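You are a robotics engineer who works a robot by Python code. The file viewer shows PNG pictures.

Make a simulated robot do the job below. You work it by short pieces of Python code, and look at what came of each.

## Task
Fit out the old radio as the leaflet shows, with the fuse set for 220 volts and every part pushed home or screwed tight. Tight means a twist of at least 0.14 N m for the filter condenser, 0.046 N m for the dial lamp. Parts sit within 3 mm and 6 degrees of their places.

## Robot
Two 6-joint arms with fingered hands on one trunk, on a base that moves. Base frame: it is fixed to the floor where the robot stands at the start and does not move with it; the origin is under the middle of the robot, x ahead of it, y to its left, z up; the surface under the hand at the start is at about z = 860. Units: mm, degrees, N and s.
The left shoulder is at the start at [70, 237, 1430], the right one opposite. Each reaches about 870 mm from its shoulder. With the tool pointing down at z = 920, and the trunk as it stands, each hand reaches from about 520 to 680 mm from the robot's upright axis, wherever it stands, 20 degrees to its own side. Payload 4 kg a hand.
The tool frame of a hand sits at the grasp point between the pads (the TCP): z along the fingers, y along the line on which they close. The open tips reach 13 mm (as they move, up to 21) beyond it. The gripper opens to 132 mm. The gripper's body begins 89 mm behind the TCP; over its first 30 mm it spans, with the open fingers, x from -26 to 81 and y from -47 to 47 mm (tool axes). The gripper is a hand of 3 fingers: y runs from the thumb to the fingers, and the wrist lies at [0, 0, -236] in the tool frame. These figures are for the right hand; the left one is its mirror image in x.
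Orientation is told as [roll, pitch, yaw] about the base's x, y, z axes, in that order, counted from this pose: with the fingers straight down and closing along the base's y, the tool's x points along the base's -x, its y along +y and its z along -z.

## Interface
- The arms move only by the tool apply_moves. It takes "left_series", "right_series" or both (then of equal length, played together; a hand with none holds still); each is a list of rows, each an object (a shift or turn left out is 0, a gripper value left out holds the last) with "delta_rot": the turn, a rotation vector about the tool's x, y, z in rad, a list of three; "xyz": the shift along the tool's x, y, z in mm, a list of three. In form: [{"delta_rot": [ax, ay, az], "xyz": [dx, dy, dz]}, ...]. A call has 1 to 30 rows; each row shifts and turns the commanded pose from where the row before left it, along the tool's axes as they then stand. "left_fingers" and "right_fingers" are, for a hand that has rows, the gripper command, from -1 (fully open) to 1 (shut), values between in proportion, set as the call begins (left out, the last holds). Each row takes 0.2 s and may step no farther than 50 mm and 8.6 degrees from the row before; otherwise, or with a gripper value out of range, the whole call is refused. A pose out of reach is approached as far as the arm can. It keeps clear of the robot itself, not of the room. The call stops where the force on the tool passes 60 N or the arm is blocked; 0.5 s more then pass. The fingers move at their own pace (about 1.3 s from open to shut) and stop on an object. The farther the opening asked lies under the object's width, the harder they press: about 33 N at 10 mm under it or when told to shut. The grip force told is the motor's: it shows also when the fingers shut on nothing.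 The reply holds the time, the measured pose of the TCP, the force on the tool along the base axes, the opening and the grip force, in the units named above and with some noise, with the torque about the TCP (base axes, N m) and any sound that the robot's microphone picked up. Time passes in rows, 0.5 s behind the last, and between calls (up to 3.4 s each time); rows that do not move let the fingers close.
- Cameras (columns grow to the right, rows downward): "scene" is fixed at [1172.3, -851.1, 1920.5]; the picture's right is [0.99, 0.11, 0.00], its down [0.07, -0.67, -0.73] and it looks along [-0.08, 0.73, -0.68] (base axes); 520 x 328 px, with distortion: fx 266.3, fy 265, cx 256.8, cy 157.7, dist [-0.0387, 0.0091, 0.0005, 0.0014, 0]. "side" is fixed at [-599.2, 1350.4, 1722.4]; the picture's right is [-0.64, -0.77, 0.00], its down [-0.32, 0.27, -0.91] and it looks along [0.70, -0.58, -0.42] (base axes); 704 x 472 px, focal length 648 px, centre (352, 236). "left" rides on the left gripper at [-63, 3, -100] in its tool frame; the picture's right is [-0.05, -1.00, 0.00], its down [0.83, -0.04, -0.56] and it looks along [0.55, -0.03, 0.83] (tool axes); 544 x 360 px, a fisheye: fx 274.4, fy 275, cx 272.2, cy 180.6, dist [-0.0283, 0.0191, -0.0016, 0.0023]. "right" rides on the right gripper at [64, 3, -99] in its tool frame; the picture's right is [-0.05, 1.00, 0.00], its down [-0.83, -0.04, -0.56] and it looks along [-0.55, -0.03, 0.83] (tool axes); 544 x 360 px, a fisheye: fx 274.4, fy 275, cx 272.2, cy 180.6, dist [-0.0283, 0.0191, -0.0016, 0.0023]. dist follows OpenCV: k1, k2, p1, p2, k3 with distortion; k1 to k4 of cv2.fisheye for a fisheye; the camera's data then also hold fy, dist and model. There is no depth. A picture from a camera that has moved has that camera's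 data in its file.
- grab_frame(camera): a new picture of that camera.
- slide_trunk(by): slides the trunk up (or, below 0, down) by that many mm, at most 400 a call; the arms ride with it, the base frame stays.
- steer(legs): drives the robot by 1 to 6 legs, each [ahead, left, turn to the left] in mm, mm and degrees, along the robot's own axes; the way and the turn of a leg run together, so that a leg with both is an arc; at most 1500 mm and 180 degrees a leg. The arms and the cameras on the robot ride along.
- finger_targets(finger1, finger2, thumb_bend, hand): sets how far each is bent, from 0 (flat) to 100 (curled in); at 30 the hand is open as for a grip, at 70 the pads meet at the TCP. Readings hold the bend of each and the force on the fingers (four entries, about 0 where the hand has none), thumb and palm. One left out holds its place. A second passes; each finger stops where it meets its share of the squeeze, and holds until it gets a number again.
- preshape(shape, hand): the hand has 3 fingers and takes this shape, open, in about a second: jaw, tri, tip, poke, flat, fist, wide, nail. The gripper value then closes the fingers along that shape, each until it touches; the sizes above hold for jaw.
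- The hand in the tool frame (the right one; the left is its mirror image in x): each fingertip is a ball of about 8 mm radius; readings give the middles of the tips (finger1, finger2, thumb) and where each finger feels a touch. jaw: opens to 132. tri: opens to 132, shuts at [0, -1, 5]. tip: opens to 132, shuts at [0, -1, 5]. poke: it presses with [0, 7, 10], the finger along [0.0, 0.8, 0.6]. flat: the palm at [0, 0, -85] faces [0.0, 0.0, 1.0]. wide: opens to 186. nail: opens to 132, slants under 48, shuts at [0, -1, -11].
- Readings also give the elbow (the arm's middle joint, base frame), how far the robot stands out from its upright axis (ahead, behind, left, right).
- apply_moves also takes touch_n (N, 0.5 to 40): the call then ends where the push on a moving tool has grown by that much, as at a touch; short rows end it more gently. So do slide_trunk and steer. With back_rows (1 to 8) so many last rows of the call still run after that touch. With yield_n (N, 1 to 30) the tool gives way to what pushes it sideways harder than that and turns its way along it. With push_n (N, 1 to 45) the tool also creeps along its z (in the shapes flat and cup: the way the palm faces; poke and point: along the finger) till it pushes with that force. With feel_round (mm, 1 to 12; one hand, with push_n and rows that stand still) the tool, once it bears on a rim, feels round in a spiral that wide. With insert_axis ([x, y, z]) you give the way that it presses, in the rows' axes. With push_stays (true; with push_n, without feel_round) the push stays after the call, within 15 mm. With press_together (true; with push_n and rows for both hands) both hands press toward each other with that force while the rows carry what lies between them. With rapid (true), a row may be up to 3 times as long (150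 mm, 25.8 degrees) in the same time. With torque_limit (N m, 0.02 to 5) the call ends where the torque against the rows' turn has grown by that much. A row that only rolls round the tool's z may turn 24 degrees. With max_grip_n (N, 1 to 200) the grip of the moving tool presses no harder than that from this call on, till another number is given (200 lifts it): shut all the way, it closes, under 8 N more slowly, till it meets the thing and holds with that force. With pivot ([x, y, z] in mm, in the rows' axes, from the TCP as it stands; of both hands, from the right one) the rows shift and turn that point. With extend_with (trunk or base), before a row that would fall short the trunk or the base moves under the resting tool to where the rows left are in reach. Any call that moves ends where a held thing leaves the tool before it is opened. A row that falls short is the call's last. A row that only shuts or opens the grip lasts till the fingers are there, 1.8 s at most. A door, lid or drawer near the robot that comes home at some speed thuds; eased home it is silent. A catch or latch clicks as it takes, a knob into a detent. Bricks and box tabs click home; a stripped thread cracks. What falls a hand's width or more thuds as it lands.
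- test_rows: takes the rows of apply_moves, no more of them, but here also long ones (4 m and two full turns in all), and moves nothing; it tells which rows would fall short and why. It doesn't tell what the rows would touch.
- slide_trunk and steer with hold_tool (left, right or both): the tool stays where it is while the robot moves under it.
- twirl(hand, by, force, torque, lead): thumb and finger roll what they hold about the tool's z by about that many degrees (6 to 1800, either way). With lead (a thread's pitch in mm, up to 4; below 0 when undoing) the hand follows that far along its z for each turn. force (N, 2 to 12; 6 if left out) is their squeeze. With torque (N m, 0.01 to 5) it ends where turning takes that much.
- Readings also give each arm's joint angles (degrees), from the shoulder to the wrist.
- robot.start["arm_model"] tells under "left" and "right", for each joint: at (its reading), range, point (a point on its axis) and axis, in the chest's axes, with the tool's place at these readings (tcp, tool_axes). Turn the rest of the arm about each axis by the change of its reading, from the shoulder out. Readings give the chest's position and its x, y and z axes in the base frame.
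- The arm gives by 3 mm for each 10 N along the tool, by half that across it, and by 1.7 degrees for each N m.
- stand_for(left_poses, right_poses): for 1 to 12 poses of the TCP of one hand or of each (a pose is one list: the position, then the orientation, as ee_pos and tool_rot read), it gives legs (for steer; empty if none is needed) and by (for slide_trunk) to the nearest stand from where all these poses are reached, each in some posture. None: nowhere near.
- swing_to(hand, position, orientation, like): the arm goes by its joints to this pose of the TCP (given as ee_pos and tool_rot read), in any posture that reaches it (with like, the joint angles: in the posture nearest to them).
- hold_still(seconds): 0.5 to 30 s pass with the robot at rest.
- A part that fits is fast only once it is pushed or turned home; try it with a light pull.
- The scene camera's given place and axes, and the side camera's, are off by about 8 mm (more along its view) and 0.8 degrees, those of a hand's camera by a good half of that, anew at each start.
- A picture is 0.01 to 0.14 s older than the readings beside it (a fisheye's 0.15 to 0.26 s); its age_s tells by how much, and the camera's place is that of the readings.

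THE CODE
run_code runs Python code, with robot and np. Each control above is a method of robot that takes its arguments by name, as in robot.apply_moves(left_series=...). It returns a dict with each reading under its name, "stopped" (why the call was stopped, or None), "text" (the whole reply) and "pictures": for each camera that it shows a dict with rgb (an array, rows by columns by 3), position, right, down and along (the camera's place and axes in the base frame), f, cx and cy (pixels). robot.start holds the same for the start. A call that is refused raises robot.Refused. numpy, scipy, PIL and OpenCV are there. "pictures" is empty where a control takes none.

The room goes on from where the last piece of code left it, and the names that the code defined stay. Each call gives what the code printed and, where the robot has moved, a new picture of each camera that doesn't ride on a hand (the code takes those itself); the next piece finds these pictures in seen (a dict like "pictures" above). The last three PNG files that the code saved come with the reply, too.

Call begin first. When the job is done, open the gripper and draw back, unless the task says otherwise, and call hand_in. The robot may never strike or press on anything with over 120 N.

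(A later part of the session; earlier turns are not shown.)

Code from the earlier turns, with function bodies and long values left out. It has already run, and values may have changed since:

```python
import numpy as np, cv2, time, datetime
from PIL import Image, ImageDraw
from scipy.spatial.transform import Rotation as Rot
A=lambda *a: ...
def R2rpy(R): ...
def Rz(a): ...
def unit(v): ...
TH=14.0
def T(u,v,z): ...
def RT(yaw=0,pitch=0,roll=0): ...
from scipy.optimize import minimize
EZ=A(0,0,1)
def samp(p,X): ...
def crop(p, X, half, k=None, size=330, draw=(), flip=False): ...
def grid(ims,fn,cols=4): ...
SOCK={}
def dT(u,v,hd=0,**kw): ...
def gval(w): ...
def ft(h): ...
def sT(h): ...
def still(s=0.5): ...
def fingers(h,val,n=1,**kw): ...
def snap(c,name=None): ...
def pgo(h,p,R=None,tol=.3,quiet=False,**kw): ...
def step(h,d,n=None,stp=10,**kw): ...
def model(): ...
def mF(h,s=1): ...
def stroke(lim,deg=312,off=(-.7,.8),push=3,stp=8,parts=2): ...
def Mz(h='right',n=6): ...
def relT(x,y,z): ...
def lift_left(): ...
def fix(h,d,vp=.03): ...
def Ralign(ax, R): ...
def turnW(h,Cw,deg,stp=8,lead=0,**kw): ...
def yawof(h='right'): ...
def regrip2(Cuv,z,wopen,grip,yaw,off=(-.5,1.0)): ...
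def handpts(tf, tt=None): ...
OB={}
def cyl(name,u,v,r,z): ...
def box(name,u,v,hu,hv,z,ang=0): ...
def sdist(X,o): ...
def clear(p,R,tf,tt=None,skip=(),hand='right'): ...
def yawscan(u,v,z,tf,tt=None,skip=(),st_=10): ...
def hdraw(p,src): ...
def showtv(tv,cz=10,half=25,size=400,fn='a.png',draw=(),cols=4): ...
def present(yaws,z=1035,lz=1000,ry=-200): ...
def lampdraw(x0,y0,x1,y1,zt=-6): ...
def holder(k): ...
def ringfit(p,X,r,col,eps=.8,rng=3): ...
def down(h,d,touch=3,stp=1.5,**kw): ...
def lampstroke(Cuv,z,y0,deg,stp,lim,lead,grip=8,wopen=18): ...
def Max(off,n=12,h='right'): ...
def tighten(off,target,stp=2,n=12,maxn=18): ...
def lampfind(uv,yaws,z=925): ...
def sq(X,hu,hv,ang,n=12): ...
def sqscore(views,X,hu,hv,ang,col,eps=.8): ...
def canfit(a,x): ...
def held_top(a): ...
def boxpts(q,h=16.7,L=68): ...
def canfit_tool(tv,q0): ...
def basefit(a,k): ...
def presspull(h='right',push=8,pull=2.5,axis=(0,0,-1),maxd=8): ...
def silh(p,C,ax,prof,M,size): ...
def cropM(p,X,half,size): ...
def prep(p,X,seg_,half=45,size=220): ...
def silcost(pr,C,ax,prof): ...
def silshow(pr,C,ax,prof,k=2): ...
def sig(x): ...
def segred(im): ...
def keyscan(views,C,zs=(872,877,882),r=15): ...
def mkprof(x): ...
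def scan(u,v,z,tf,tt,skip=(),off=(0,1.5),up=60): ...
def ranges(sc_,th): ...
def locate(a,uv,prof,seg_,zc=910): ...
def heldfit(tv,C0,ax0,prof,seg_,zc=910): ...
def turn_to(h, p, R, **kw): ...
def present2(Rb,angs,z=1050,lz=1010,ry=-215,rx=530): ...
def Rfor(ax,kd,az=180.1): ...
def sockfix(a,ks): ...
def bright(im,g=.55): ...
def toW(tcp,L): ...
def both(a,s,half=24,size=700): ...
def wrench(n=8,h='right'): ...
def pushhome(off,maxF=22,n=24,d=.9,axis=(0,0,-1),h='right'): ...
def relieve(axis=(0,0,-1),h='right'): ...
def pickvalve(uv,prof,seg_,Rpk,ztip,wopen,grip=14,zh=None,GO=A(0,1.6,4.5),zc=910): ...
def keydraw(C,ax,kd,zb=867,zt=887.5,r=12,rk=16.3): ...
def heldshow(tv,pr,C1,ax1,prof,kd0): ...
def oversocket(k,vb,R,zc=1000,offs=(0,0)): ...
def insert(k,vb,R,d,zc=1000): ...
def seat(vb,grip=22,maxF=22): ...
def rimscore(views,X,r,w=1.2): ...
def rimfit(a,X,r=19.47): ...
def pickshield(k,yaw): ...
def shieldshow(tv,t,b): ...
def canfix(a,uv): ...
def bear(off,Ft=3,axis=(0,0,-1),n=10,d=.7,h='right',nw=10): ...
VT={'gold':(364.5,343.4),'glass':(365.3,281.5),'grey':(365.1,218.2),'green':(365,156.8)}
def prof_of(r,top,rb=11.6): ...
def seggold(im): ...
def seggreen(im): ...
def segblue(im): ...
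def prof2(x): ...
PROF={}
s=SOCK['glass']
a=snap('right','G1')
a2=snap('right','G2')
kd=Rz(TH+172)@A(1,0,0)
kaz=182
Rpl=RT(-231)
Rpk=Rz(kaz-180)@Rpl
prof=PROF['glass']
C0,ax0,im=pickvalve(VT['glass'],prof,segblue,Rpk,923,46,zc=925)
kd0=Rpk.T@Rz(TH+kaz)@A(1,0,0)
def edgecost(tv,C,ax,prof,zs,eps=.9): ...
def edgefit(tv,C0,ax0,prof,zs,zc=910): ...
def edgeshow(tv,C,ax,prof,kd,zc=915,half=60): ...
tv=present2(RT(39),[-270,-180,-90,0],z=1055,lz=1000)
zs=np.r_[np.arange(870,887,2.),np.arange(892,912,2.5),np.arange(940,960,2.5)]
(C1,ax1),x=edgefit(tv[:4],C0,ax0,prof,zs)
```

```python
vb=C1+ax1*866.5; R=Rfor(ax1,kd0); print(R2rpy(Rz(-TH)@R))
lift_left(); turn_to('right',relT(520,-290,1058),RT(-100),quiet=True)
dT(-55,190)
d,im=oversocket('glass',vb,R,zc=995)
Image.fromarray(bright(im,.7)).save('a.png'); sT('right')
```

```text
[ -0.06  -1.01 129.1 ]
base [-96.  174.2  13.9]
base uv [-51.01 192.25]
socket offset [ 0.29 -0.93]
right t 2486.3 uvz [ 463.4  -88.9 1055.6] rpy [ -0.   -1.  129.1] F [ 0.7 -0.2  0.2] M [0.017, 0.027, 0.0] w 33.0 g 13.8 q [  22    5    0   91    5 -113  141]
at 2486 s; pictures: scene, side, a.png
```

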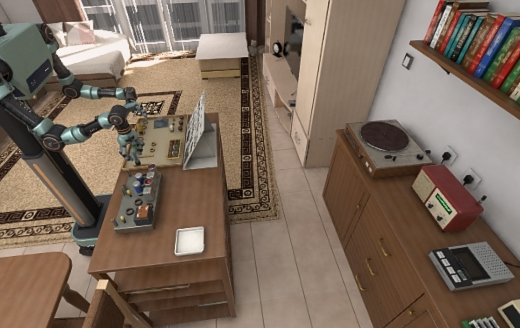

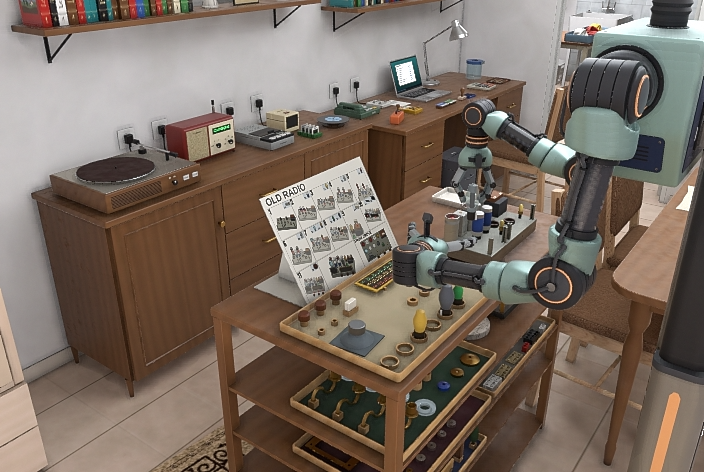

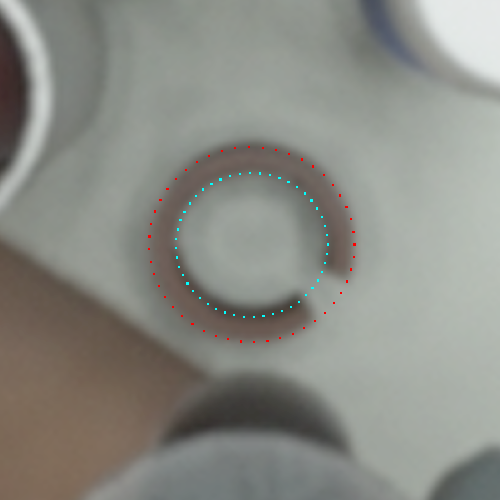

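```python
insert('glass',vb,R,d,zc=995)
ok=seat(vb); print(ok); ft('right')
```

```text
right t 2494.5 uvz [470.8 -97.8 982.1] rpy [ -0.1  -1.  129.1] F [ 0.1 -0.5  0. ] M [0.015, 0.017, 0.01] w 32.4 g 14.4 q [  20    5    0   79    5 -100  140]
  meanF [-0.21 -0.17 -0.41]
STOPPED: stopped in row 10 (right hand): the force on the tool changed by as much as was asked; the commanded pose now lies on the row's line, as far along as the tool got
  !! stopped in row 10 (right hand): the force on the tool changed by as much as was asked; the commanded pose now lies on the row's line, as far along as the tool got
right t 2498.1 uvz [471.  -97.7 977.7] rpy [ -0.1  -1.  129.1] F [ 1.1 -0.3  0. ] M [-0.029, 0.007, 0.01] w 33.3 g 13.8 q [ 20   6   0  78   5 -99 140]
  meanF [-0.38 -0.42 -0.9 ]
base at [468.7  -98.33 916.62]
0 [ 0.08 -0.83  0.5 ] [469.3 -98.  916.2] 33.3 14.0
1 [-0.04 -1.16  0.87] [468.  -98.6 916.7] 33.3 14.4
2 [-0.92 -0.59  3.22] [468.3 -98.9 914.2] 33.3 14.0
3 [-1.03 -1.01  4.19] [469.1 -99.3 913.6] 33.4 14.4
4 [-1.38 -1.72  4.28] [469.3 -99.2 913.6] 33.4 13.8
5 [-0.48 -0.83  4.31] [468.9 -99.4 913.1] 33.4 13.9
0 [-0.75 -1.57  5.07] [468.8 -98.9 912.6] 33.4 22.1
1 [-0.83 -1.    4.98] [468.7 -98.6 913.2] 33.4 22.2
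2 [-0.47 -1.63  5.22] [468.8 -98.7 913.1] 33.4 21.8
3 [-0.57 -1.56  7.27] [469.8 -99.  911.3] 33.1 22.0
4 [-1.03 -1.54  8.47] [469.7 -98.9 910.8] 33.1 22.3
5 [-0.61 -1.79 10.11] [469.5 -98.  910.5] 33.7 22.3
6 [-1.33 -0.82 11.34] [470.  -99.  910.2] 33.6 21.8
7 [-1.06 -1.55 11.22] [469.9 -98.9 910.2] 33.6 22.4
8 [-1.33 -1.53 12.94] [470.  -98.9 909.8] 33.6 21.6
9 [-1.22 -1.73 13.24] [468.9 -99.4 909. ] 33.7 22.2
10 [-1.53 -1.62 14.6 ] [469.  -99.5 908.6] 33.9 22.2
11 [-1.68 -1.64 15.65] [469.2 -99.5 908.5] 33.9 22.3
  !! heard: snap
12 [-1.18 -2.22 11.23] [ 470.4 -100.5  906.7] 33.9 21.6
True
 w 33.9 g 21.6 tips [[12.3, 24.9, 5.0], [-11.0, 24.1, 3.6], [0.3, -23.6, 2.4]] ff [13.2, 11.4, 0.0, 0.0, 20.8, 0.0] {'right_touch': [[10.0, 19.5, 4.6], [-9.8, 19.4, 4.1], [0.2, -17.9, 2.3]]}
at 2517 s; pictures: scene, side
```

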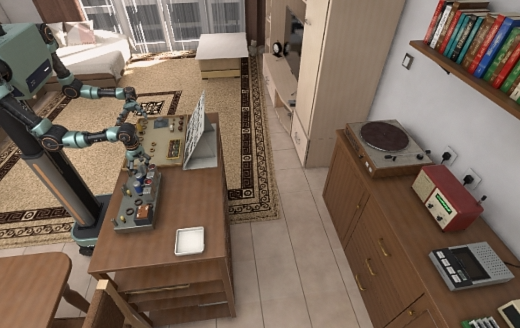

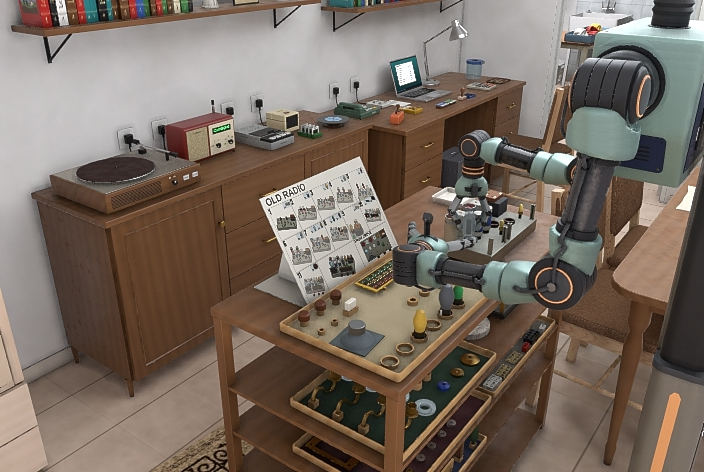

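```python
def finishvalve(k,vb,wopen,up=50):
    pushhome(vb,15,n=4); relieve(); presspull(push=4,pull=2.5); relieve()
    fingers('right',gval(wopen),n=3); still(1); ft('right')
    r=step('right',(0,0,20),stp=2,touch_n=2.5)
    if r['stopped']: raise RuntimeError('caught')
    r=step('right',(0,0,up-20),stp=4,touch_n=2.5); still()
    s=SOCK[k]; a=snap('right'); pr=[prep(a,T(s[0],s[1],950),segblue,half=55,size=250)]
    return silshow(pr,T(s[0],s[1],39.4),EZ,PROF[k])[0]
im=finishvalve('glass',vb,45,up=60); cyl('glass',*SOCK['glass'][:2],19.6,1007)
l=snap('left'); s=SOCK['glass']
grid([im,silshow([prep(l,T(s[0],s[1],950),segblue,half=65,size=250)],T(s[0],s[1],39.4),EZ,PROF['glass'])[0]],'a.png',2); sT('right')
```

```text
0 [-1.35 -2.08 11.69] [ 468.5 -100.   904.7] 33.9 21.8
1 [-1.19 -1.93 13.11] [ 468.6 -100.   904.5] 33.9 22.3
2 [-2.03 -2.09 15.48] [ 468.6 -100.   904.4] 33.9 22.0
relieved [-0.56 -2.28 -0.73]
pushed 3.2 F [-0.15 -3.07  5.77] raw [471.16 -97.69 966.2 ]
pulled 4.8 F [-0.82 -1.7  -2.57] raw [470.31 -97.78 968.2 ]
end F [ 0.03 -2.6   5.13]
relieved [-1.12 -2.27  1.89]
 w 45.9 g 0.0 tips [[12.0, 29.5, 5.6], [-12.3, 30.4, 3.9], [0.4, -31.5, 4.4]] ff [0.1, 0.1, 0.0, 0.1, 0.1, 0.1] {}
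right t 2550.2 uvz [ 470.5  -98.7 1026.5] rpy [ -0.   -1.  129.1] F [-1.1 -0.4 -1.2] M [-0.024, -0.015, -0.01] w 45.9 g 0.1 q [  22    6    0   85    6 -107  140]
at 2550 s; pictures: scene, side, a.png
```

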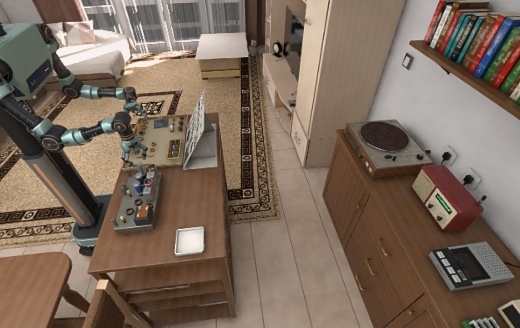

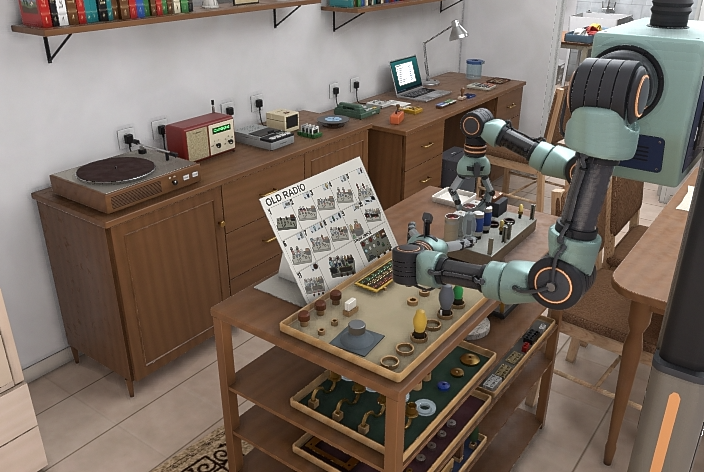

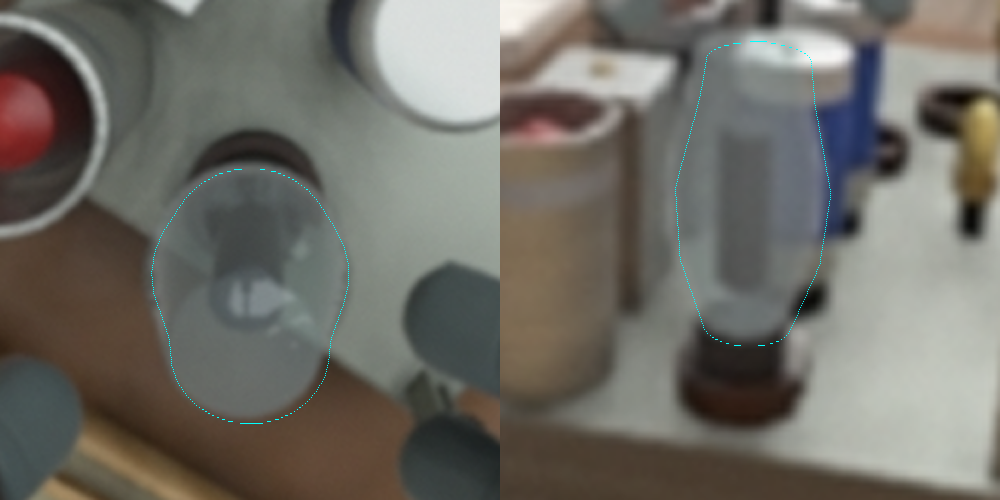

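```python
step('right',(0,0,25),stp=10); turn_to('right',relT(480,-290,1055),RT(-100),quiet=True); lift_left()
dT(-110,620)
kaz=325; Rpl=RT(-90); Rpk=Rz(kaz-180)@Rpl; prof=PROF['gold']
print(clear(T(*VT['gold'],916.5)-Rpk@A(0,1.6,0),Rpk,28,29,('t_gold',)))
C0,ax0,im=pickvalve(VT['gold'],prof,seggold,Rpk,910,40,zc=915)
kd0=Rpk.T@Rz(TH+kaz)@A(1,0,0); del OB['t_gold']
Image.fromarray(im).save('b.png')
tv=present2(RT(-180),[240,150,60,0],z=1050,lz=1005)
zs=np.r_[np.arange(870,887,2.),np.arange(890,902,2.),np.arange(924,936,2.)]
(C1,ax1),x=edgefit(tv[:4],C0,ax0,prof,zs); print(x,C1+ax1*867,ax1)
edgeshow(tv[:4],C1,ax1,prof,kd0,zc=905,half=48)
```

```text
base [-258.1  571.8   13.6]
base uv [-112.1   617.26]
(14.5, 'rimF')
offset [ 0.18 -0.49]
right t 2578.7 uvz [365.9 342.4 914.3] rpy [ 0.  0. 55.] F [0.4 0.2 0. ] M [-0.002, -0.01, 0.02] w 24.1 g 14.3 q [  11    5    0   78    5  -89 -146]
 w 24.1 g 14.3 tips [[11.3, 19.6, 5.3], [-12.9, 20.9, 5.5], [-0.7, -21.2, 4.0]] ff [5.9, 7.4, 0.1, 0.0, 13.1, 0.0] {'right_touch': [[9.1, 14.2, 5.1], [-8.7, 16.1, 4.8], [-0.1, -13.6, 4.3]]}
 w 24.1 g 14.3 tips [[11.3, 19.6, 5.3], [-12.9, 20.9, 5.5], [-0.7, -21.2, 4.0]] ff [6.0, 7.1, 0.0, 0.0, 12.8, 0.0] {'right_touch': [[8.5, 15.5, 5.5], [-8.6, 15.7, 4.9], [-0.3, -13.6, 3.5]]}
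[-0.65 -0.91  0.39 -0.98] [-1.17  1.4  47.31] [ 0.01  0.03 -1.  ]
at 2601 s; pictures: scene, side, b.png, a.png
```

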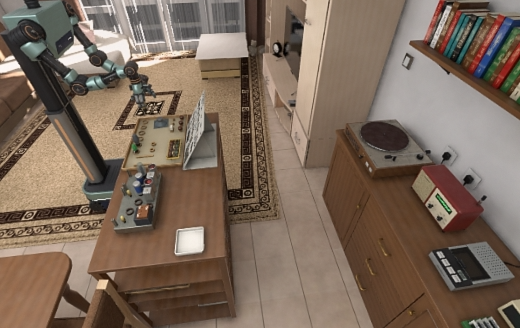

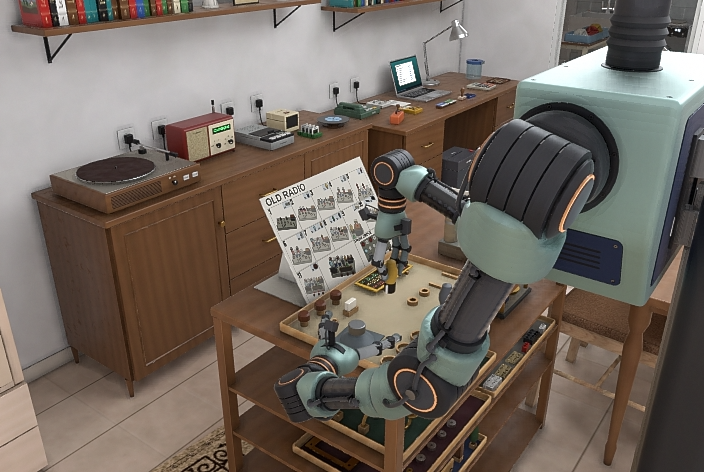

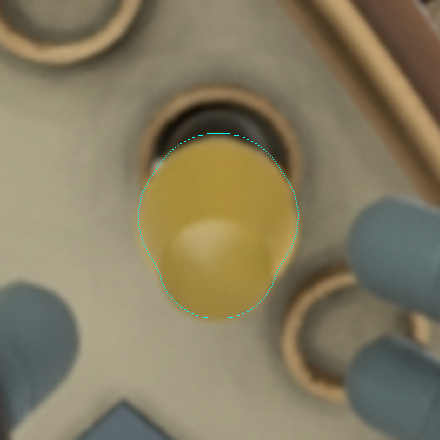

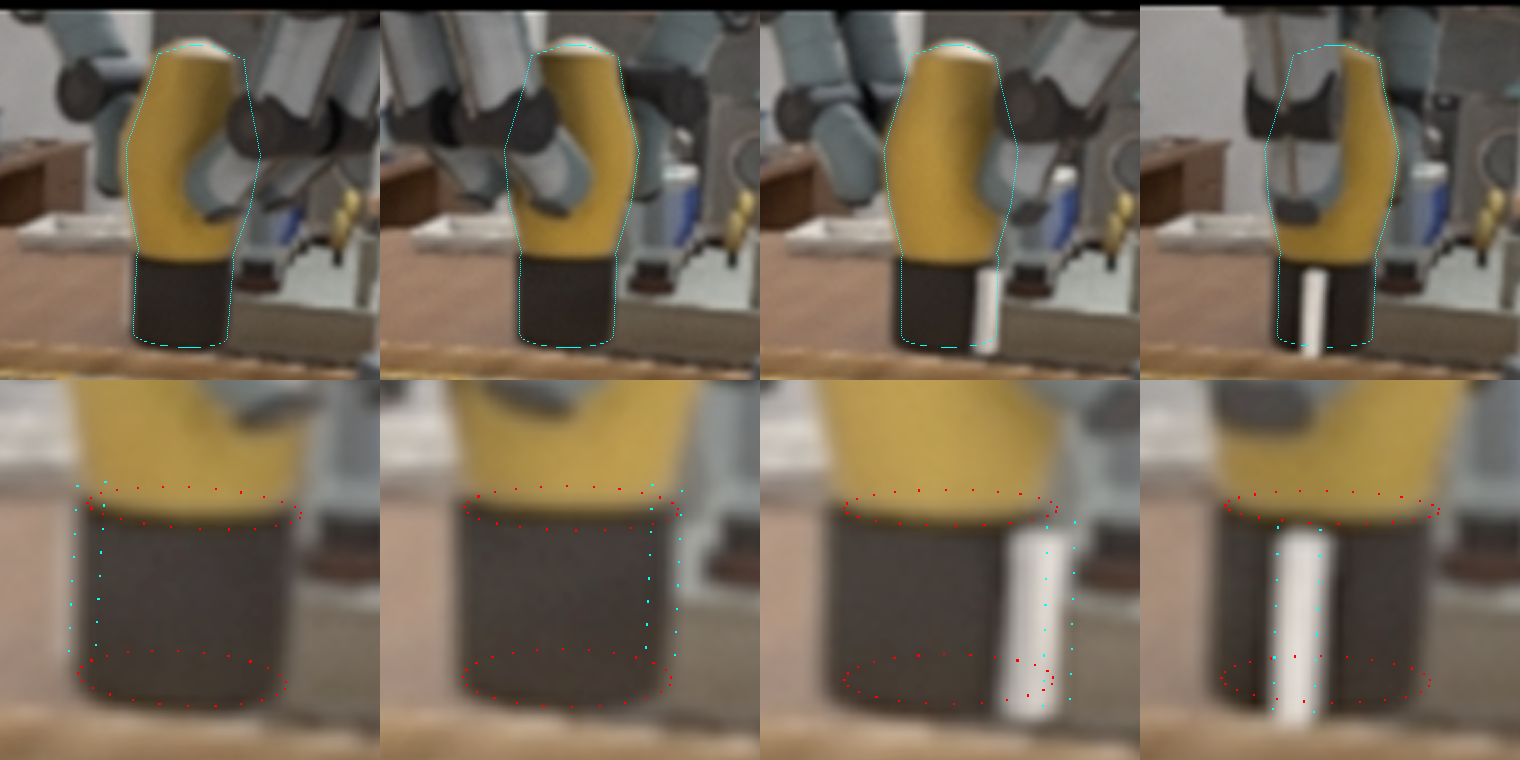

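```python
def biased(tv,b,roll,piv):
    out=[]
    for p in tv:
        q=dict(p); d=unit(piv-p['position']); Q=Rot.from_rotvec(d*roll).as_matrix()
        q['position']=p['position']+p['right']*b
        for k in('right','down','along'): q[k]=Q@p[k]
        out.append(q)
    return out
def edgefit(tv,C0,ax0,prof,zs,zc=900):
    full=[(866,12),(888,12)]+list(prof); e1=unit(np.cross(ax0,[0,1,0])); e2=np.cross(ax0,e1); piv=C0+ax0*zc
    for p in tv: samp(p,piv[None])
    def g(x):
        ax=unit(ax0+e1*x[2]/35+e2*x[3]/35); return piv+e1*x[0]+e2*x[1]-ax*zc,ax
    best=None
    for x0 in([0,0,0,0,0,0],[1,1,0,0,.7,0],[-1,1,0,0,-.7,0],[1,-1,0,0,-.7,0],[-1,-1,0,0,.7,0]):
        s_=minimize(lambda x:edgecost(biased(tv,x[4],x[5]/35,piv),*g(x),full,zs)+.3*x[5]**2,x0,method='Nelder-Mead',options=dict(initial_simplex=A(x0)+np.vstack([np.zeros(6),np.eye(6)*.8]),xatol=.03,fatol=1e-3))
        if best is None or s_.fun<best.fun: best=s_
    x=best.x; return g(x),x,biased(tv,x[4],x[5]/35,piv)
def keyfit(tv,C,ax,kd):
    kd=unit(kd-ax*(kd@ax)); t=np.cross(ax,kd); res=[]
    for p in tv:
        d=unit(p['position']-C-ax*877)
        if d@kd<.6: continue
        an=np.arange(-20,20.1,.25); val=[]
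        for a_ in np.radians(an):
            k_=kd*np.cos(a_)+t*np.sin(a_); v,_=samp(p,C+np.outer(np.arange(870,885,2.),ax)+k_*15.6); val.append(v.min(1).mean())
        val=A(val); w=np.maximum(val-(val.max()*.7+val.min()*.3),0); res.append(((an*w).sum()/w.sum(),d@kd))
    print('key',res); a_=np.radians(max(res,key=lambda q:q[1])[0]); return kd*np.cos(a_)+t*np.sin(a_)
(C1,ax1),x,tvb=edgefit(tv[:4],C0,ax0,prof,zs); print(x,C1+ax1*867,ax1)
kd1=keyfit(tvb,C1,ax1,kd0)
edgeshow(tvb,C1,ax1,prof,kd1,zc=905,half=48)
```

```text
[-0.73 -0.34 -0.43  0.35  0.89 -0.5 ] [-0.36  2.36 47.33] [-0.01 -0.01 -1.  ]
key [(np.float64(4.727512611397162), np.float64(0.660658174601393)), (np.float64(6.757983350591394), np.float64(0.9503716854541208))]
at 2601 s; pictures: a.png
```

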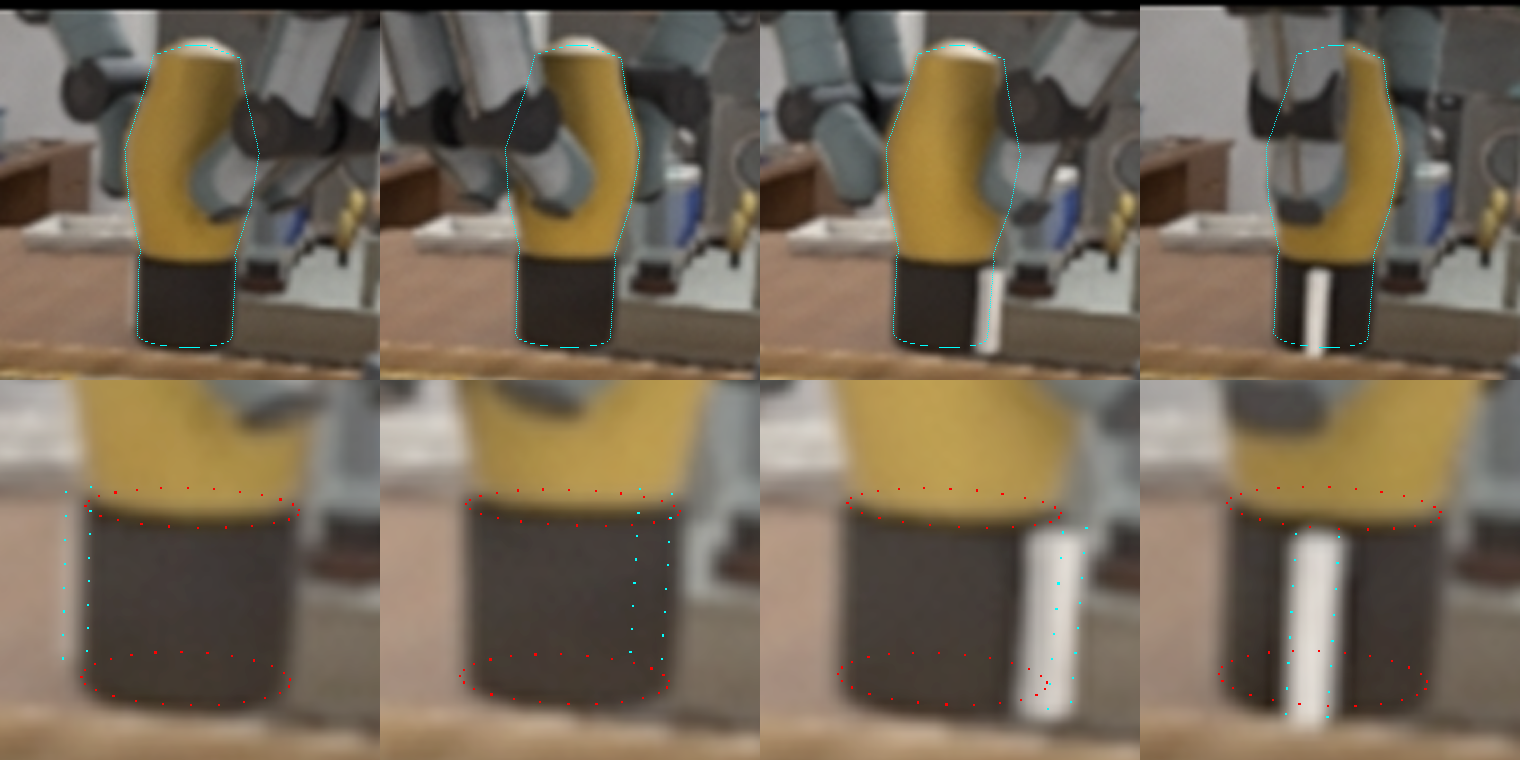

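```python
vb=C1+ax1*866.5; R=Rfor(ax1,kd1); print(R2rpy(Rz(-TH)@R))
lift_left(); turn_to('right',relT(450,-290,1056),RT(-90),quiet=True)
dT(-35,-10)
d,im=oversocket('gold',vb,R,zc=1003)
Image.fromarray(bright(im,.7)).save('a.png'); sT('right')
s=SOCK['gold']; print(clear(T(s[0],s[1],905.4)-R@vb,R,27,28))
```

```text
[ -0.57  -0.7  -96.65]
base [-34.4  -8.4  13.6]
base uv [-35.41   0.17]
socket offset [0.11 0.38]
right t 2615.6 uvz [ 521.1 -310.2 1050.8] rpy [ -0.6  -0.8 -96.6] F [-0.7  0.1 -0.3] M [0.019, -0.005, -0.02] w 23.7 g 13.7 q [  29    7    0   79    5 -108    5]
(9.9, 'trafo')
at 2616 s; pictures: scene, side, a.png
```

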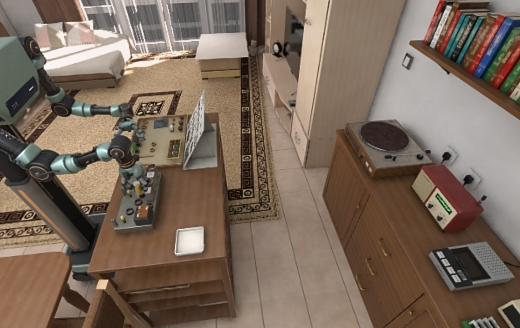

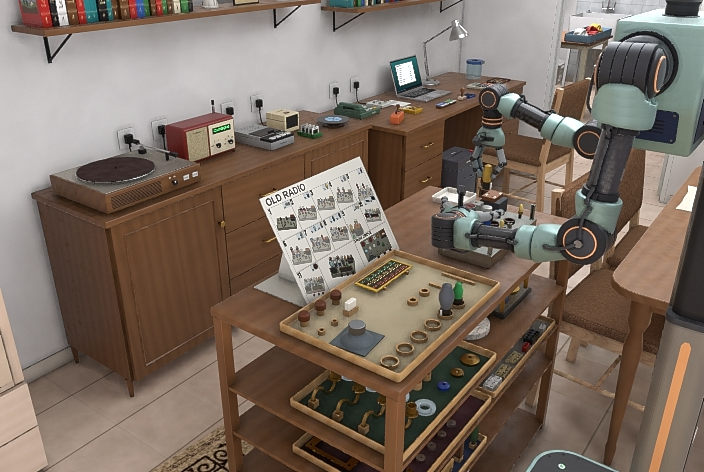

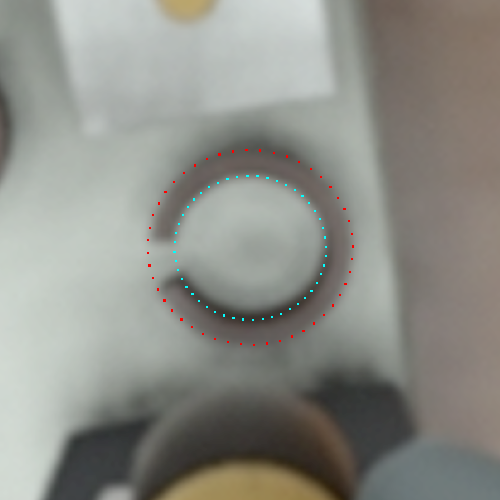

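```python
insert('gold',vb,R,d,zc=1003)
ok=seat(vb); print(ok); ft('right')
if ok:
    im=finishvalve('gold',vb,39,up=60); cyl('gold',*SOCK['gold'][:2],16.2,982); Image.fromarray(im).save('a.png')
```

```text
right t 2623.4 uvz [ 522.8 -298.4  968.9] rpy [ -0.6  -0.7 -96.7] F [ 0.3 -0.4 -1.7] M [0.007, 0.029, 0.03] w 23.2 g 14.4 q [ 27   5   0  66   3 -94   4]
  meanF [ 0.36  0.17 -0.17]
STOPPED: stopped in row 9 (right hand): the force on the tool changed by as much as was asked; the commanded pose now lies on the row's line, as far along as the tool got
  !! stopped in row 9 (right hand): the force on the tool changed by as much as was asked; the commanded pose now lies on the row's line, as far along as the tool got
right t 2626.8 uvz [ 522.2 -298.4  965.6] rpy [ -0.6  -0.7 -96.7] F [-0.5  0.5 -0.2] M [-0.002, -0.01, 0.04] w 23.4 g 14.3 q [ 27   5   0  66   3 -94   4]
  meanF [-0.12 -0.01 -0.37]
base at [ 523.98 -299.54  917.74]
0 [0.42 0.03 0.52] [ 521.5 -299.1  917.3] 23.4 14.3
1 [0.09 0.33 1.7 ] [ 521.8 -299.4  917.1] 23.5 13.8
2 [-0.39  0.24  3.81] [ 523.6 -300.6  916.8] 23.5 14.3
3 [-0.16  0.45  4.13] [ 523.5 -300.5  916.8] 23.5 14.0
4 [-0.22  0.5   7.53] [ 524.  -300.6  916.4] 23.5 14.1
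0 [-0.05  0.14  7.69] [ 523.8 -299.2  916.1] 24.0 22.3
1 [0.04 0.43 9.02] [ 524.1 -299.1  915.8] 24.2 21.9
2 [-0.39  0.54  9.1 ] [ 524.1 -299.1  915.8] 24.2 22.1
3 [ 0.19  0.31 11.15] [ 524.3 -299.2  916.2] 24.6 21.8
4 [ 0.55  0.25 12.41] [ 524.5 -299.1  916. ] 24.7 22.6
5 [ 0.09  0.28 13.89] [ 525.  -299.1  915.7] 25.1 22.0
6 [ 0.79  0.26 13.77] [ 525.  -299.1  915.7] 25.1 22.5
7 [ 1.56 -0.17 14.41] [ 525.7 -299.2  915.1] 25.1 21.9
8 [ 1.45 -0.08 14.44] [ 524.1 -299.2  913.3] 25.1 21.7
9 [ 2.37 -0.16 15.64] [ 524.4 -299.2  913. ] 25.2 22.1
10 [ 2.76 -0.37 16.97] [ 526.5 -299.6  914.4] 25.2 22.1
11 [ 2.95 -0.92 16.98] [ 527.1 -299.1  911.5] 25.0 21.8
12 [ 4.43  0.42 15.35] [ 528.5 -299.1  909.8] 27.0 22.0
13 [ 5.73  0.47 14.94] [ 528.8 -299.1  909.7] 26.9 22.1
14 [ 6.18  0.08 16.31] [ 528.9 -299.1  909.6] 26.9 22.3
15 [ 5.34  0.8  18.32] [ 529.3 -299.2  909.2] 26.4 22.0
16 [ 5.5   1.23 18.74] [ 528.8 -299.5  908.6] 26.4 21.7
17 [ 5.31  0.03 14.52] [ 528.3 -299.   906.2] 26.4 22.2
18 [ 5.47  0.22 15.92] [ 528.4 -298.8  905.9] 26.4 22.0
19 [ 5.02  0.36 15.45] [ 528.5 -300.3  904.5] 26.2 22.1
20 [ 4.01  0.9  16.76] [ 528.4 -300.2  904.1] 26.0 22.3
  !! heard: snap
21 [ 0.73  0.68 14.62] [ 525.1 -299.7  900.9] 25.5 22.4
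True
 w 25.5 g 22.4 tips [[12.4, 20.0, 3.9], [-11.6, 22.1, 4.7], [-0.6, -17.5, 2.8]] ff [10.3, 11.0, 0.0, 0.1, 20.1, 0.1] {'right_touch': [[7.9, 15.9, 2.7], [-10.7, 17.4, 3.1], [0.6, -10.9, 2.3]]}
0 [-0.11  0.91 16.15] [ 525.7 -299.7  901.4] 25.4 22.4
relieved [2.18 1.73 1.09]
pushed 2.4 F [2.19 1.72 4.83] raw [ 522.66 -298.3   949.5 ]
pulled 5.6 F [ 4.16  0.59 -3.84] raw [ 521.13 -298.64  950.6 ]
end F [2.13 0.11 4.72]
relieved [ 3.7   0.57 -0.19]
 w 37.5 g 0.1 tips [[12.1, 26.8, 5.1], [-12.0, 28.2, 5.7], [-0.2, -27.9, 4.3]] ff [0.0, 0.1, 0.1, 0.0, 0.0, 0.1] {}
at 2683 s; pictures: scene, side, a.png
```

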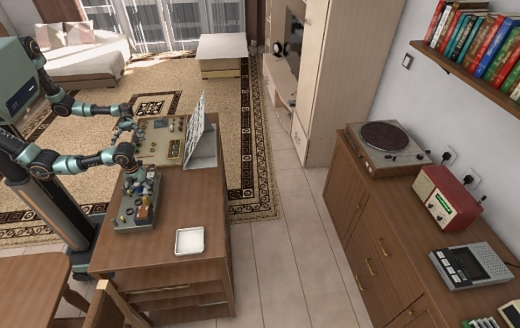

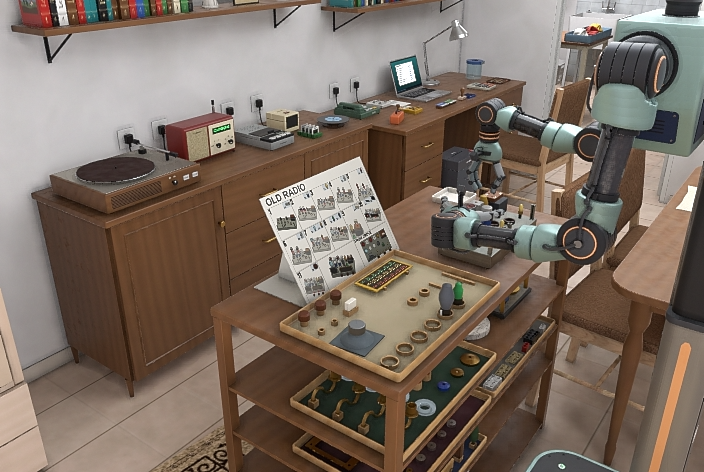

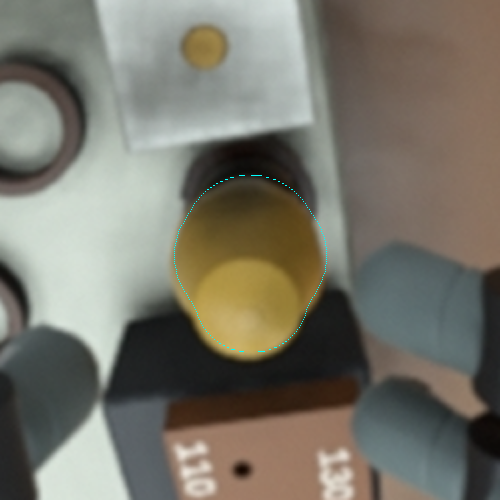

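```python
step('right',(0,0,35),stp=10); turn_to('right',relT(450,-290,1055),RT(-90),quiet=True); lift_left()
dT(-110,420)
fingers('right',-1,n=3)
pgo('right',T(355,115,1010),RT(60),quiet=True); a=snap('right','G3')
pgo('right',T(340,135,1010),RT(30),quiet=True); a2=snap('right','G4')
for v in([a],[a2],[a,a2]):
    ks=keyscan(v,T(*VT['green'],0),zs=(876,880,884)); print(int(ks.argmax()))
kd=Rz(TH+ks.argmax())@A(1,0,0)
grid([bright(crop(p,T(*VT['green'],895),45,size=600,draw=keydraw(T(*VT['green'],0),EZ,kd)),.7) for p in(a,a2)],'a.png',2)
for k,zt,r in(('green',903,12.3),('grey',915,18.8)):
    s=SOCK[k]; print(k,'socket',ranges(scan(s[0],s[1],zt+39.4+4.5,r+11,r+12),2),'tray',ranges(scan(*VT[k],zt+4.5,r+12,r+13,skip=('t_'+k,)),2))
```

```text
base [-208.7  371.9   14. ]
base uv [-112.53  411.34]
255
253
254
green socket ['75..-80 (best 30: 18.3)', '-105..-110 (best -110: 3.8)', '-140..-160 (best -150: 7.2)', '-225..-260 (best -240: 12.3)'] tray ['75..45 (best 75: 6.4)', '-45..-145 (best -135: 10.2)', '-215..-260 (best -220: 6.8)']
grey socket ['-215..-215 (best -215: 3.5)'] tray ['75..20 (best 40: 17.6)', '-20..-145 (best -45: 19.3)', '-215..-260 (best -235: 17.5)']
at 2703 s; pictures: scene, side, a.png
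```

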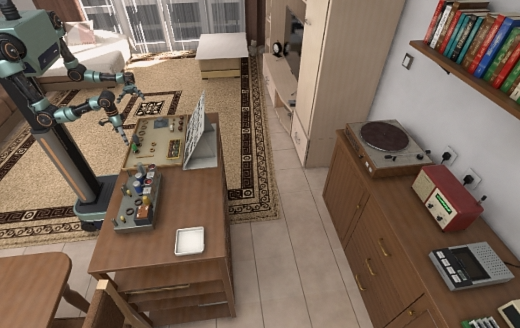

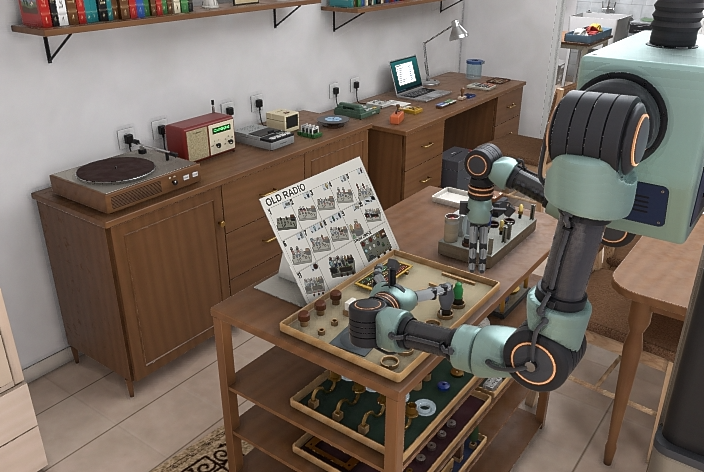

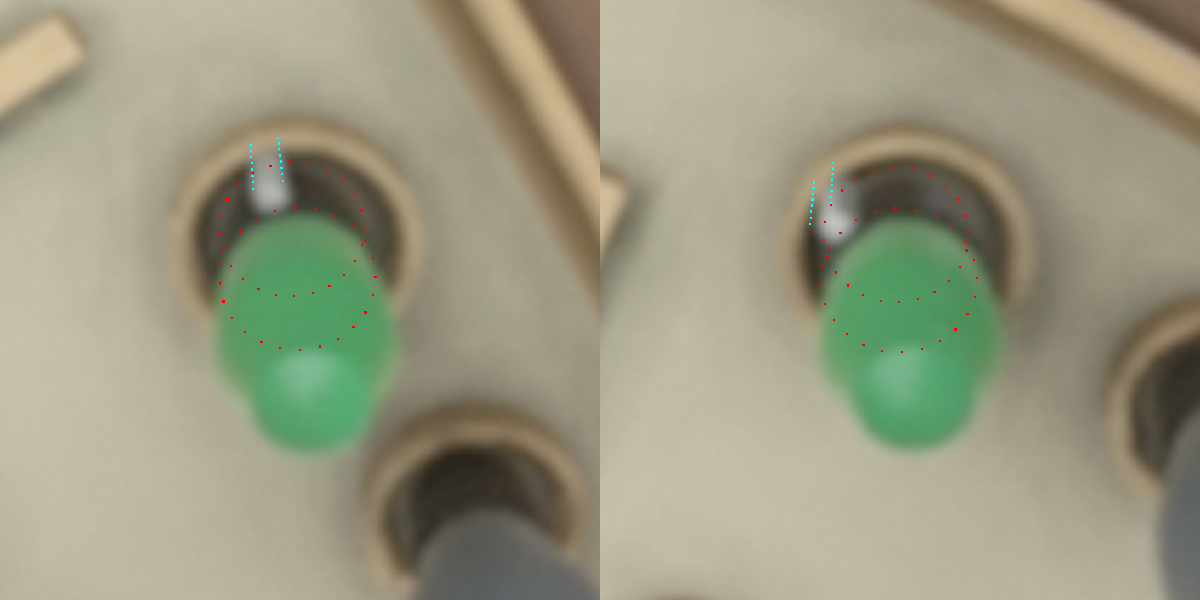

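```python
cyl('green',*SOCK['green'][:2],12.3,968.5)
s=SOCK['grey']
for zt in(915,921,927,933,940,945):
    r=np.interp(min(zt,954),[q[0] for q in PROF['grey']],[q[1] for q in PROF['grey']]) if zt>921 else 18.8
    print('grey w/ green',zt,round(r,1),ranges(scan(s[0],s[1],zt+39.4+4.5,r+9,r+11),0),' without',ranges(scan(s[0],s[1],zt+39.4+4.5,r+9,r+11,skip=('green',)),0))
del OB['green']; cyl('grey',s[0],s[1],18.8,993.5); s=SOCK['green']
print('green w/ grey',ranges(scan(s[0],s[1],903+39.4+4.5,23.3,24.3),2)); del OB['grey']
```

```text
grey w/ green 915 18.8 []  without ['-215..-215 (best -215: 3.8)']
grey w/ green 921 18.8 ['40..40 (best 40: 0.0)']  without ['40..40 (best 40: 0.0)', '-215..-220 (best -215: 3.9)']
grey w/ green 927 17.3 ['45..40 (best 45: 0.1)', '-155..-155 (best -155: 0.3)', '-210..-230 (best -215: 3.4)']  without ['45..40 (best 45: 0.1)', '-155..-155 (best -155: 0.3)', '-210..-230 (best -220: 4.4)']
grey w/ green 933 15.8 ['75..40 (best 45: 3.8)', '-150..-155 (best -155: 1.8)', '-210..-245 (best -220: 7.8)']  without ['75..40 (best 45: 3.8)', '-150..-155 (best -155: 1.8)', '-210..-245 (best -220: 8.3)']
grey w/ green 940 14.0 ['75..40 (best 70: 7.6)', '-45..-165 (best -150: 5.9)', '-200..-260 (best -225: 11.1)']  without ['75..40 (best 70: 7.6)', '-45..-165 (best -150: 5.9)', '-200..-260 (best -225: 11.1)']
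grey w/ green 945 12.9 ['75..30 (best 65: 11.2)', '5..-10 (best 0: 1.8)', '-35..-260 (best -225: 14.5)']  without ['75..30 (best 65: 11.2)', '5..-10 (best 0: 1.8)', '-35..-260 (best -225: 14.5)']
green w/ grey ['75..20 (best 35: 14.4)', '-80..-80 (best -80: 2.0)', '-105..-110 (best -110: 3.8)', '-140..-160 (best -150: 7.2)', '-245..-260 (best -250: 7.0)']
at 2703 s; pictures: none, as the robot has not moved
```

```python
kaz=254; Rpl=RT(-5); Rpk=Rz(kaz-180)@Rpl; prof=PROF['green']; s=SOCK['green']
print(clear(T(*VT['green'],908.5)-Rpk@A(0,1.6,0),Rpk,24,25,('t_green',)),clear(T(s[0],s[1],945)-Rpl@A(0,1.6,0),Rpl,24,25))
C0,ax0,im=pickvalve(VT['green'],prof,seggreen,Rpk,904,33,zc=908,GO=A(0,2.2,4.5))
kd0=Rpk.T@Rz(TH+kaz)@A(1,0,0); del OB['t_green']
Image.fromarray(im).save('b.png')
tv=present2(RT(-85),[150,60,-30,-120,0],z=1050,lz=1015)
zs=np.r_[np.arange(870,887,2.),np.arange(890,898,2.),np.arange(916,926,2.)]
(C1,ax1),x,tvb=edgefit(tv[:5],C0,ax0,prof,zs); print(x,C1+ax1*867,ax1)
kd1=keyfit(tvb,C1,ax1,kd0)
edgeshow(tvb,C1,ax1,prof,kd1,zc=900,half=42)
```

```text
(7.3, 'rimF') (1.4, 'lampR')
offset [0.43 0.58]
right t 2717.0 uvz [367.1 156.2 908.3] rpy [ 0.  0. 69.] F [-1.3 -0.3  0.1] M [-0.005, -0.019, -0.02] w 18.0 g 13.8 q [  12    2    0   76    2  -88 -160]
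 w 18.0 g 13.8 tips [[12.7, 15.4, 5.5], [-11.3, 15.6, 4.4], [-0.3, -16.7, 3.7]] ff [6.9, 5.5, 0.0, 0.1, 12.3, 0.0] {'right_touch': [[7.9, 11.6, 5.3], [-7.7, 10.9, 4.5], [0.0, -10.9, 3.3]]}
 w 18.0 g 14.0 tips [[12.7, 15.4, 5.5], [-11.3, 15.6, 4.4], [-0.3, -16.7, 3.7]] ff [6.8, 5.6, 0.1, 0.1, 12.3, 0.0] {'right_touch': [[8.1, 11.3, 5.7], [-8.4, 10.7, 3.8], [0.6, -11.8, 2.9]]}
[-0.91  0.22  0.69 -0.99  1.59 -0.61] [-1.35  1.02 41.25] [ 0.02  0.03 -1.  ]
key [(np.float64(7.646362744985335), np.float64(0.8126521524127597)), (np.float64(5.371444822971344), np.float64(0.9674393083567133))]
at 2744 s; pictures: scene, side, b.png, a.png
```

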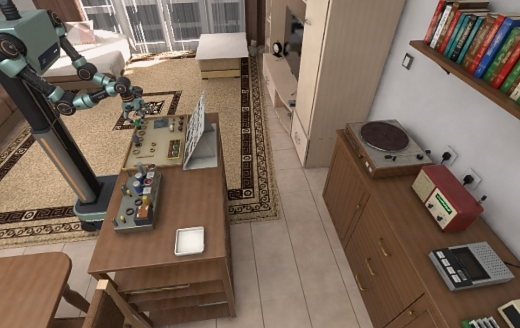

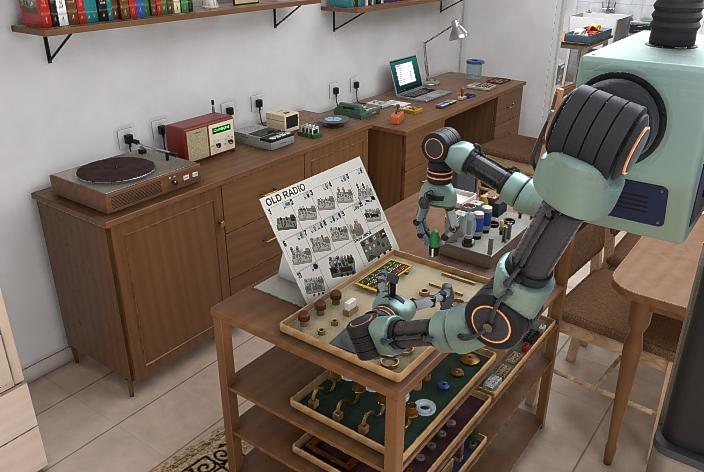

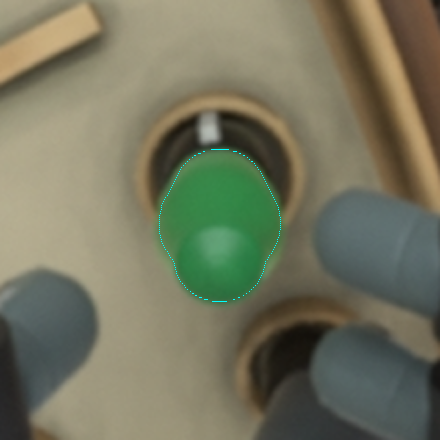

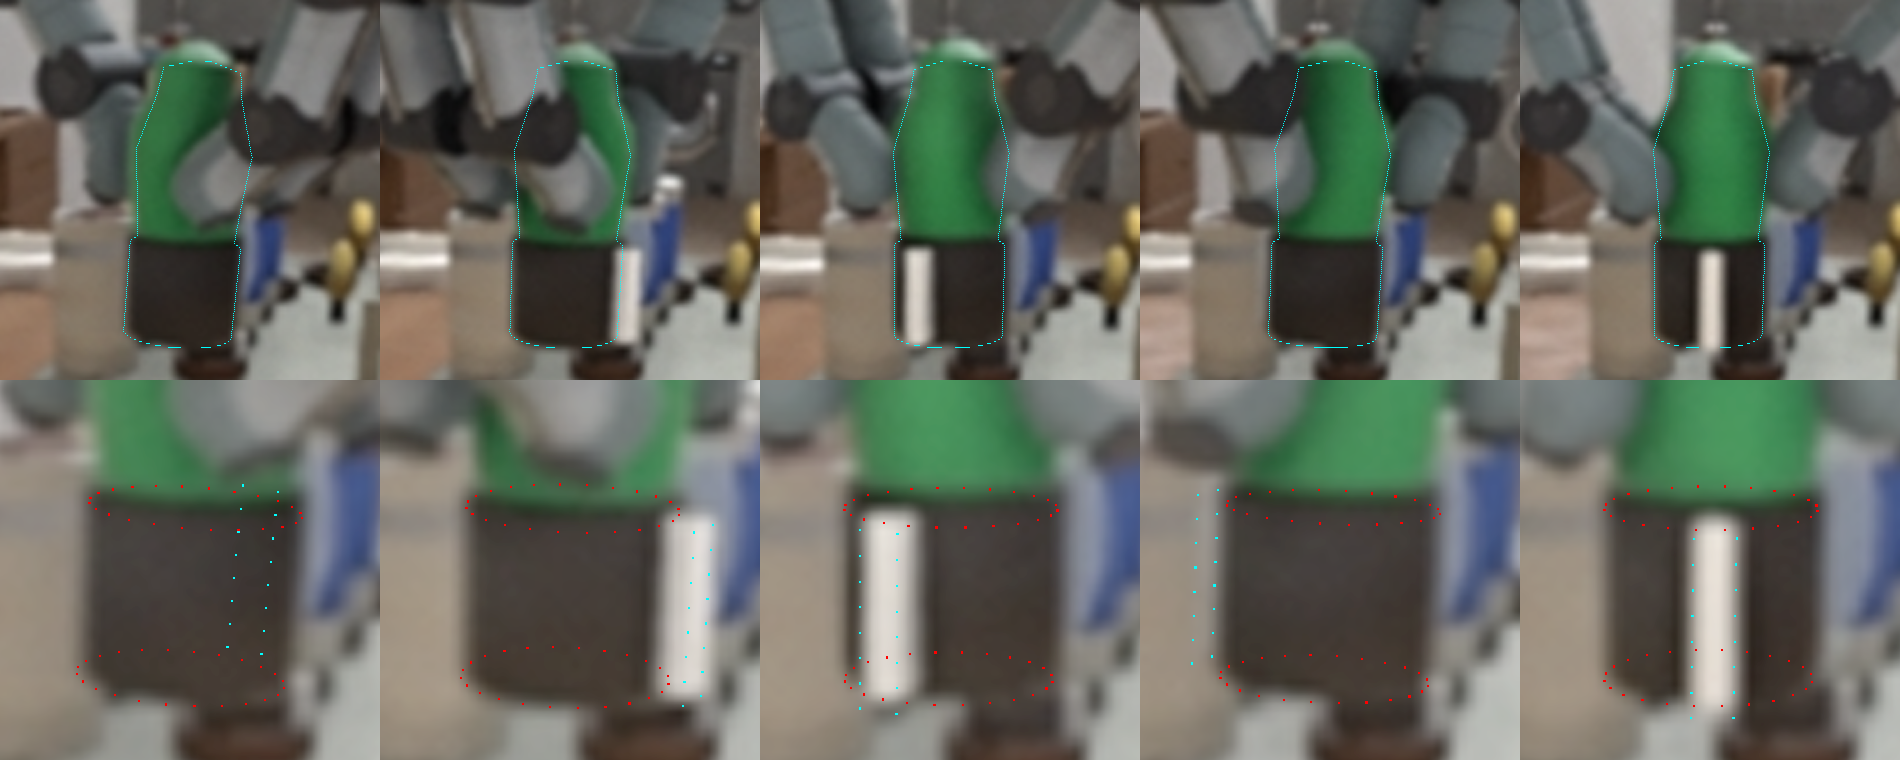

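```python
PROF['green']=prof=[(888.5,10.6),(898,12.0),(909,13.0),(915,12),(922,9.2),(929,8.4),(933,2)]
zs=np.r_[np.arange(869,887,1.),np.arange(890,896,2.),np.arange(922,928,1.)]
(C1,ax1),x,tvb=edgefit(tv[:5],C0,ax0,prof,zs,zc=885); print(x,C1+ax1*867,ax1)
kd1=keyfit(tvb,C1,ax1,kd0)
edgeshow(tvb,C1,ax1,prof,kd1,zc=900,half=42)
vb=C1+ax1*866.5; R=Rfor(ax1,kd1); print(R2rpy(Rz(-TH)@R)); s=SOCK['green']
for w in((16,17),(23,24)): print([clear(T(s[0],s[1],z)-R@vb,R,*w) for z in(905.4,902,920,940)])
```

```text
[-1.33  0.88  0.   -0.07  1.95  0.01] [-1.12  1.26 41.27] [ 0.  0. -1.]
key [(np.float64(7.325608029510437), np.float64(0.815721022410701)), (np.float64(4.9810785450748085), np.float64(0.971410102777411))]
[ 0.11  0.   -9.88]
[(7.3, 'lampR'), (5.1, 'lampR'), (17.2, 'lampR'), (31.1, 'lampR')]
[(2.5, 'lampR'), (0.5, 'lampR'), (12.4, 'lampR'), (26.2, 'lampR')]
at 2744 s; pictures: a.png
```

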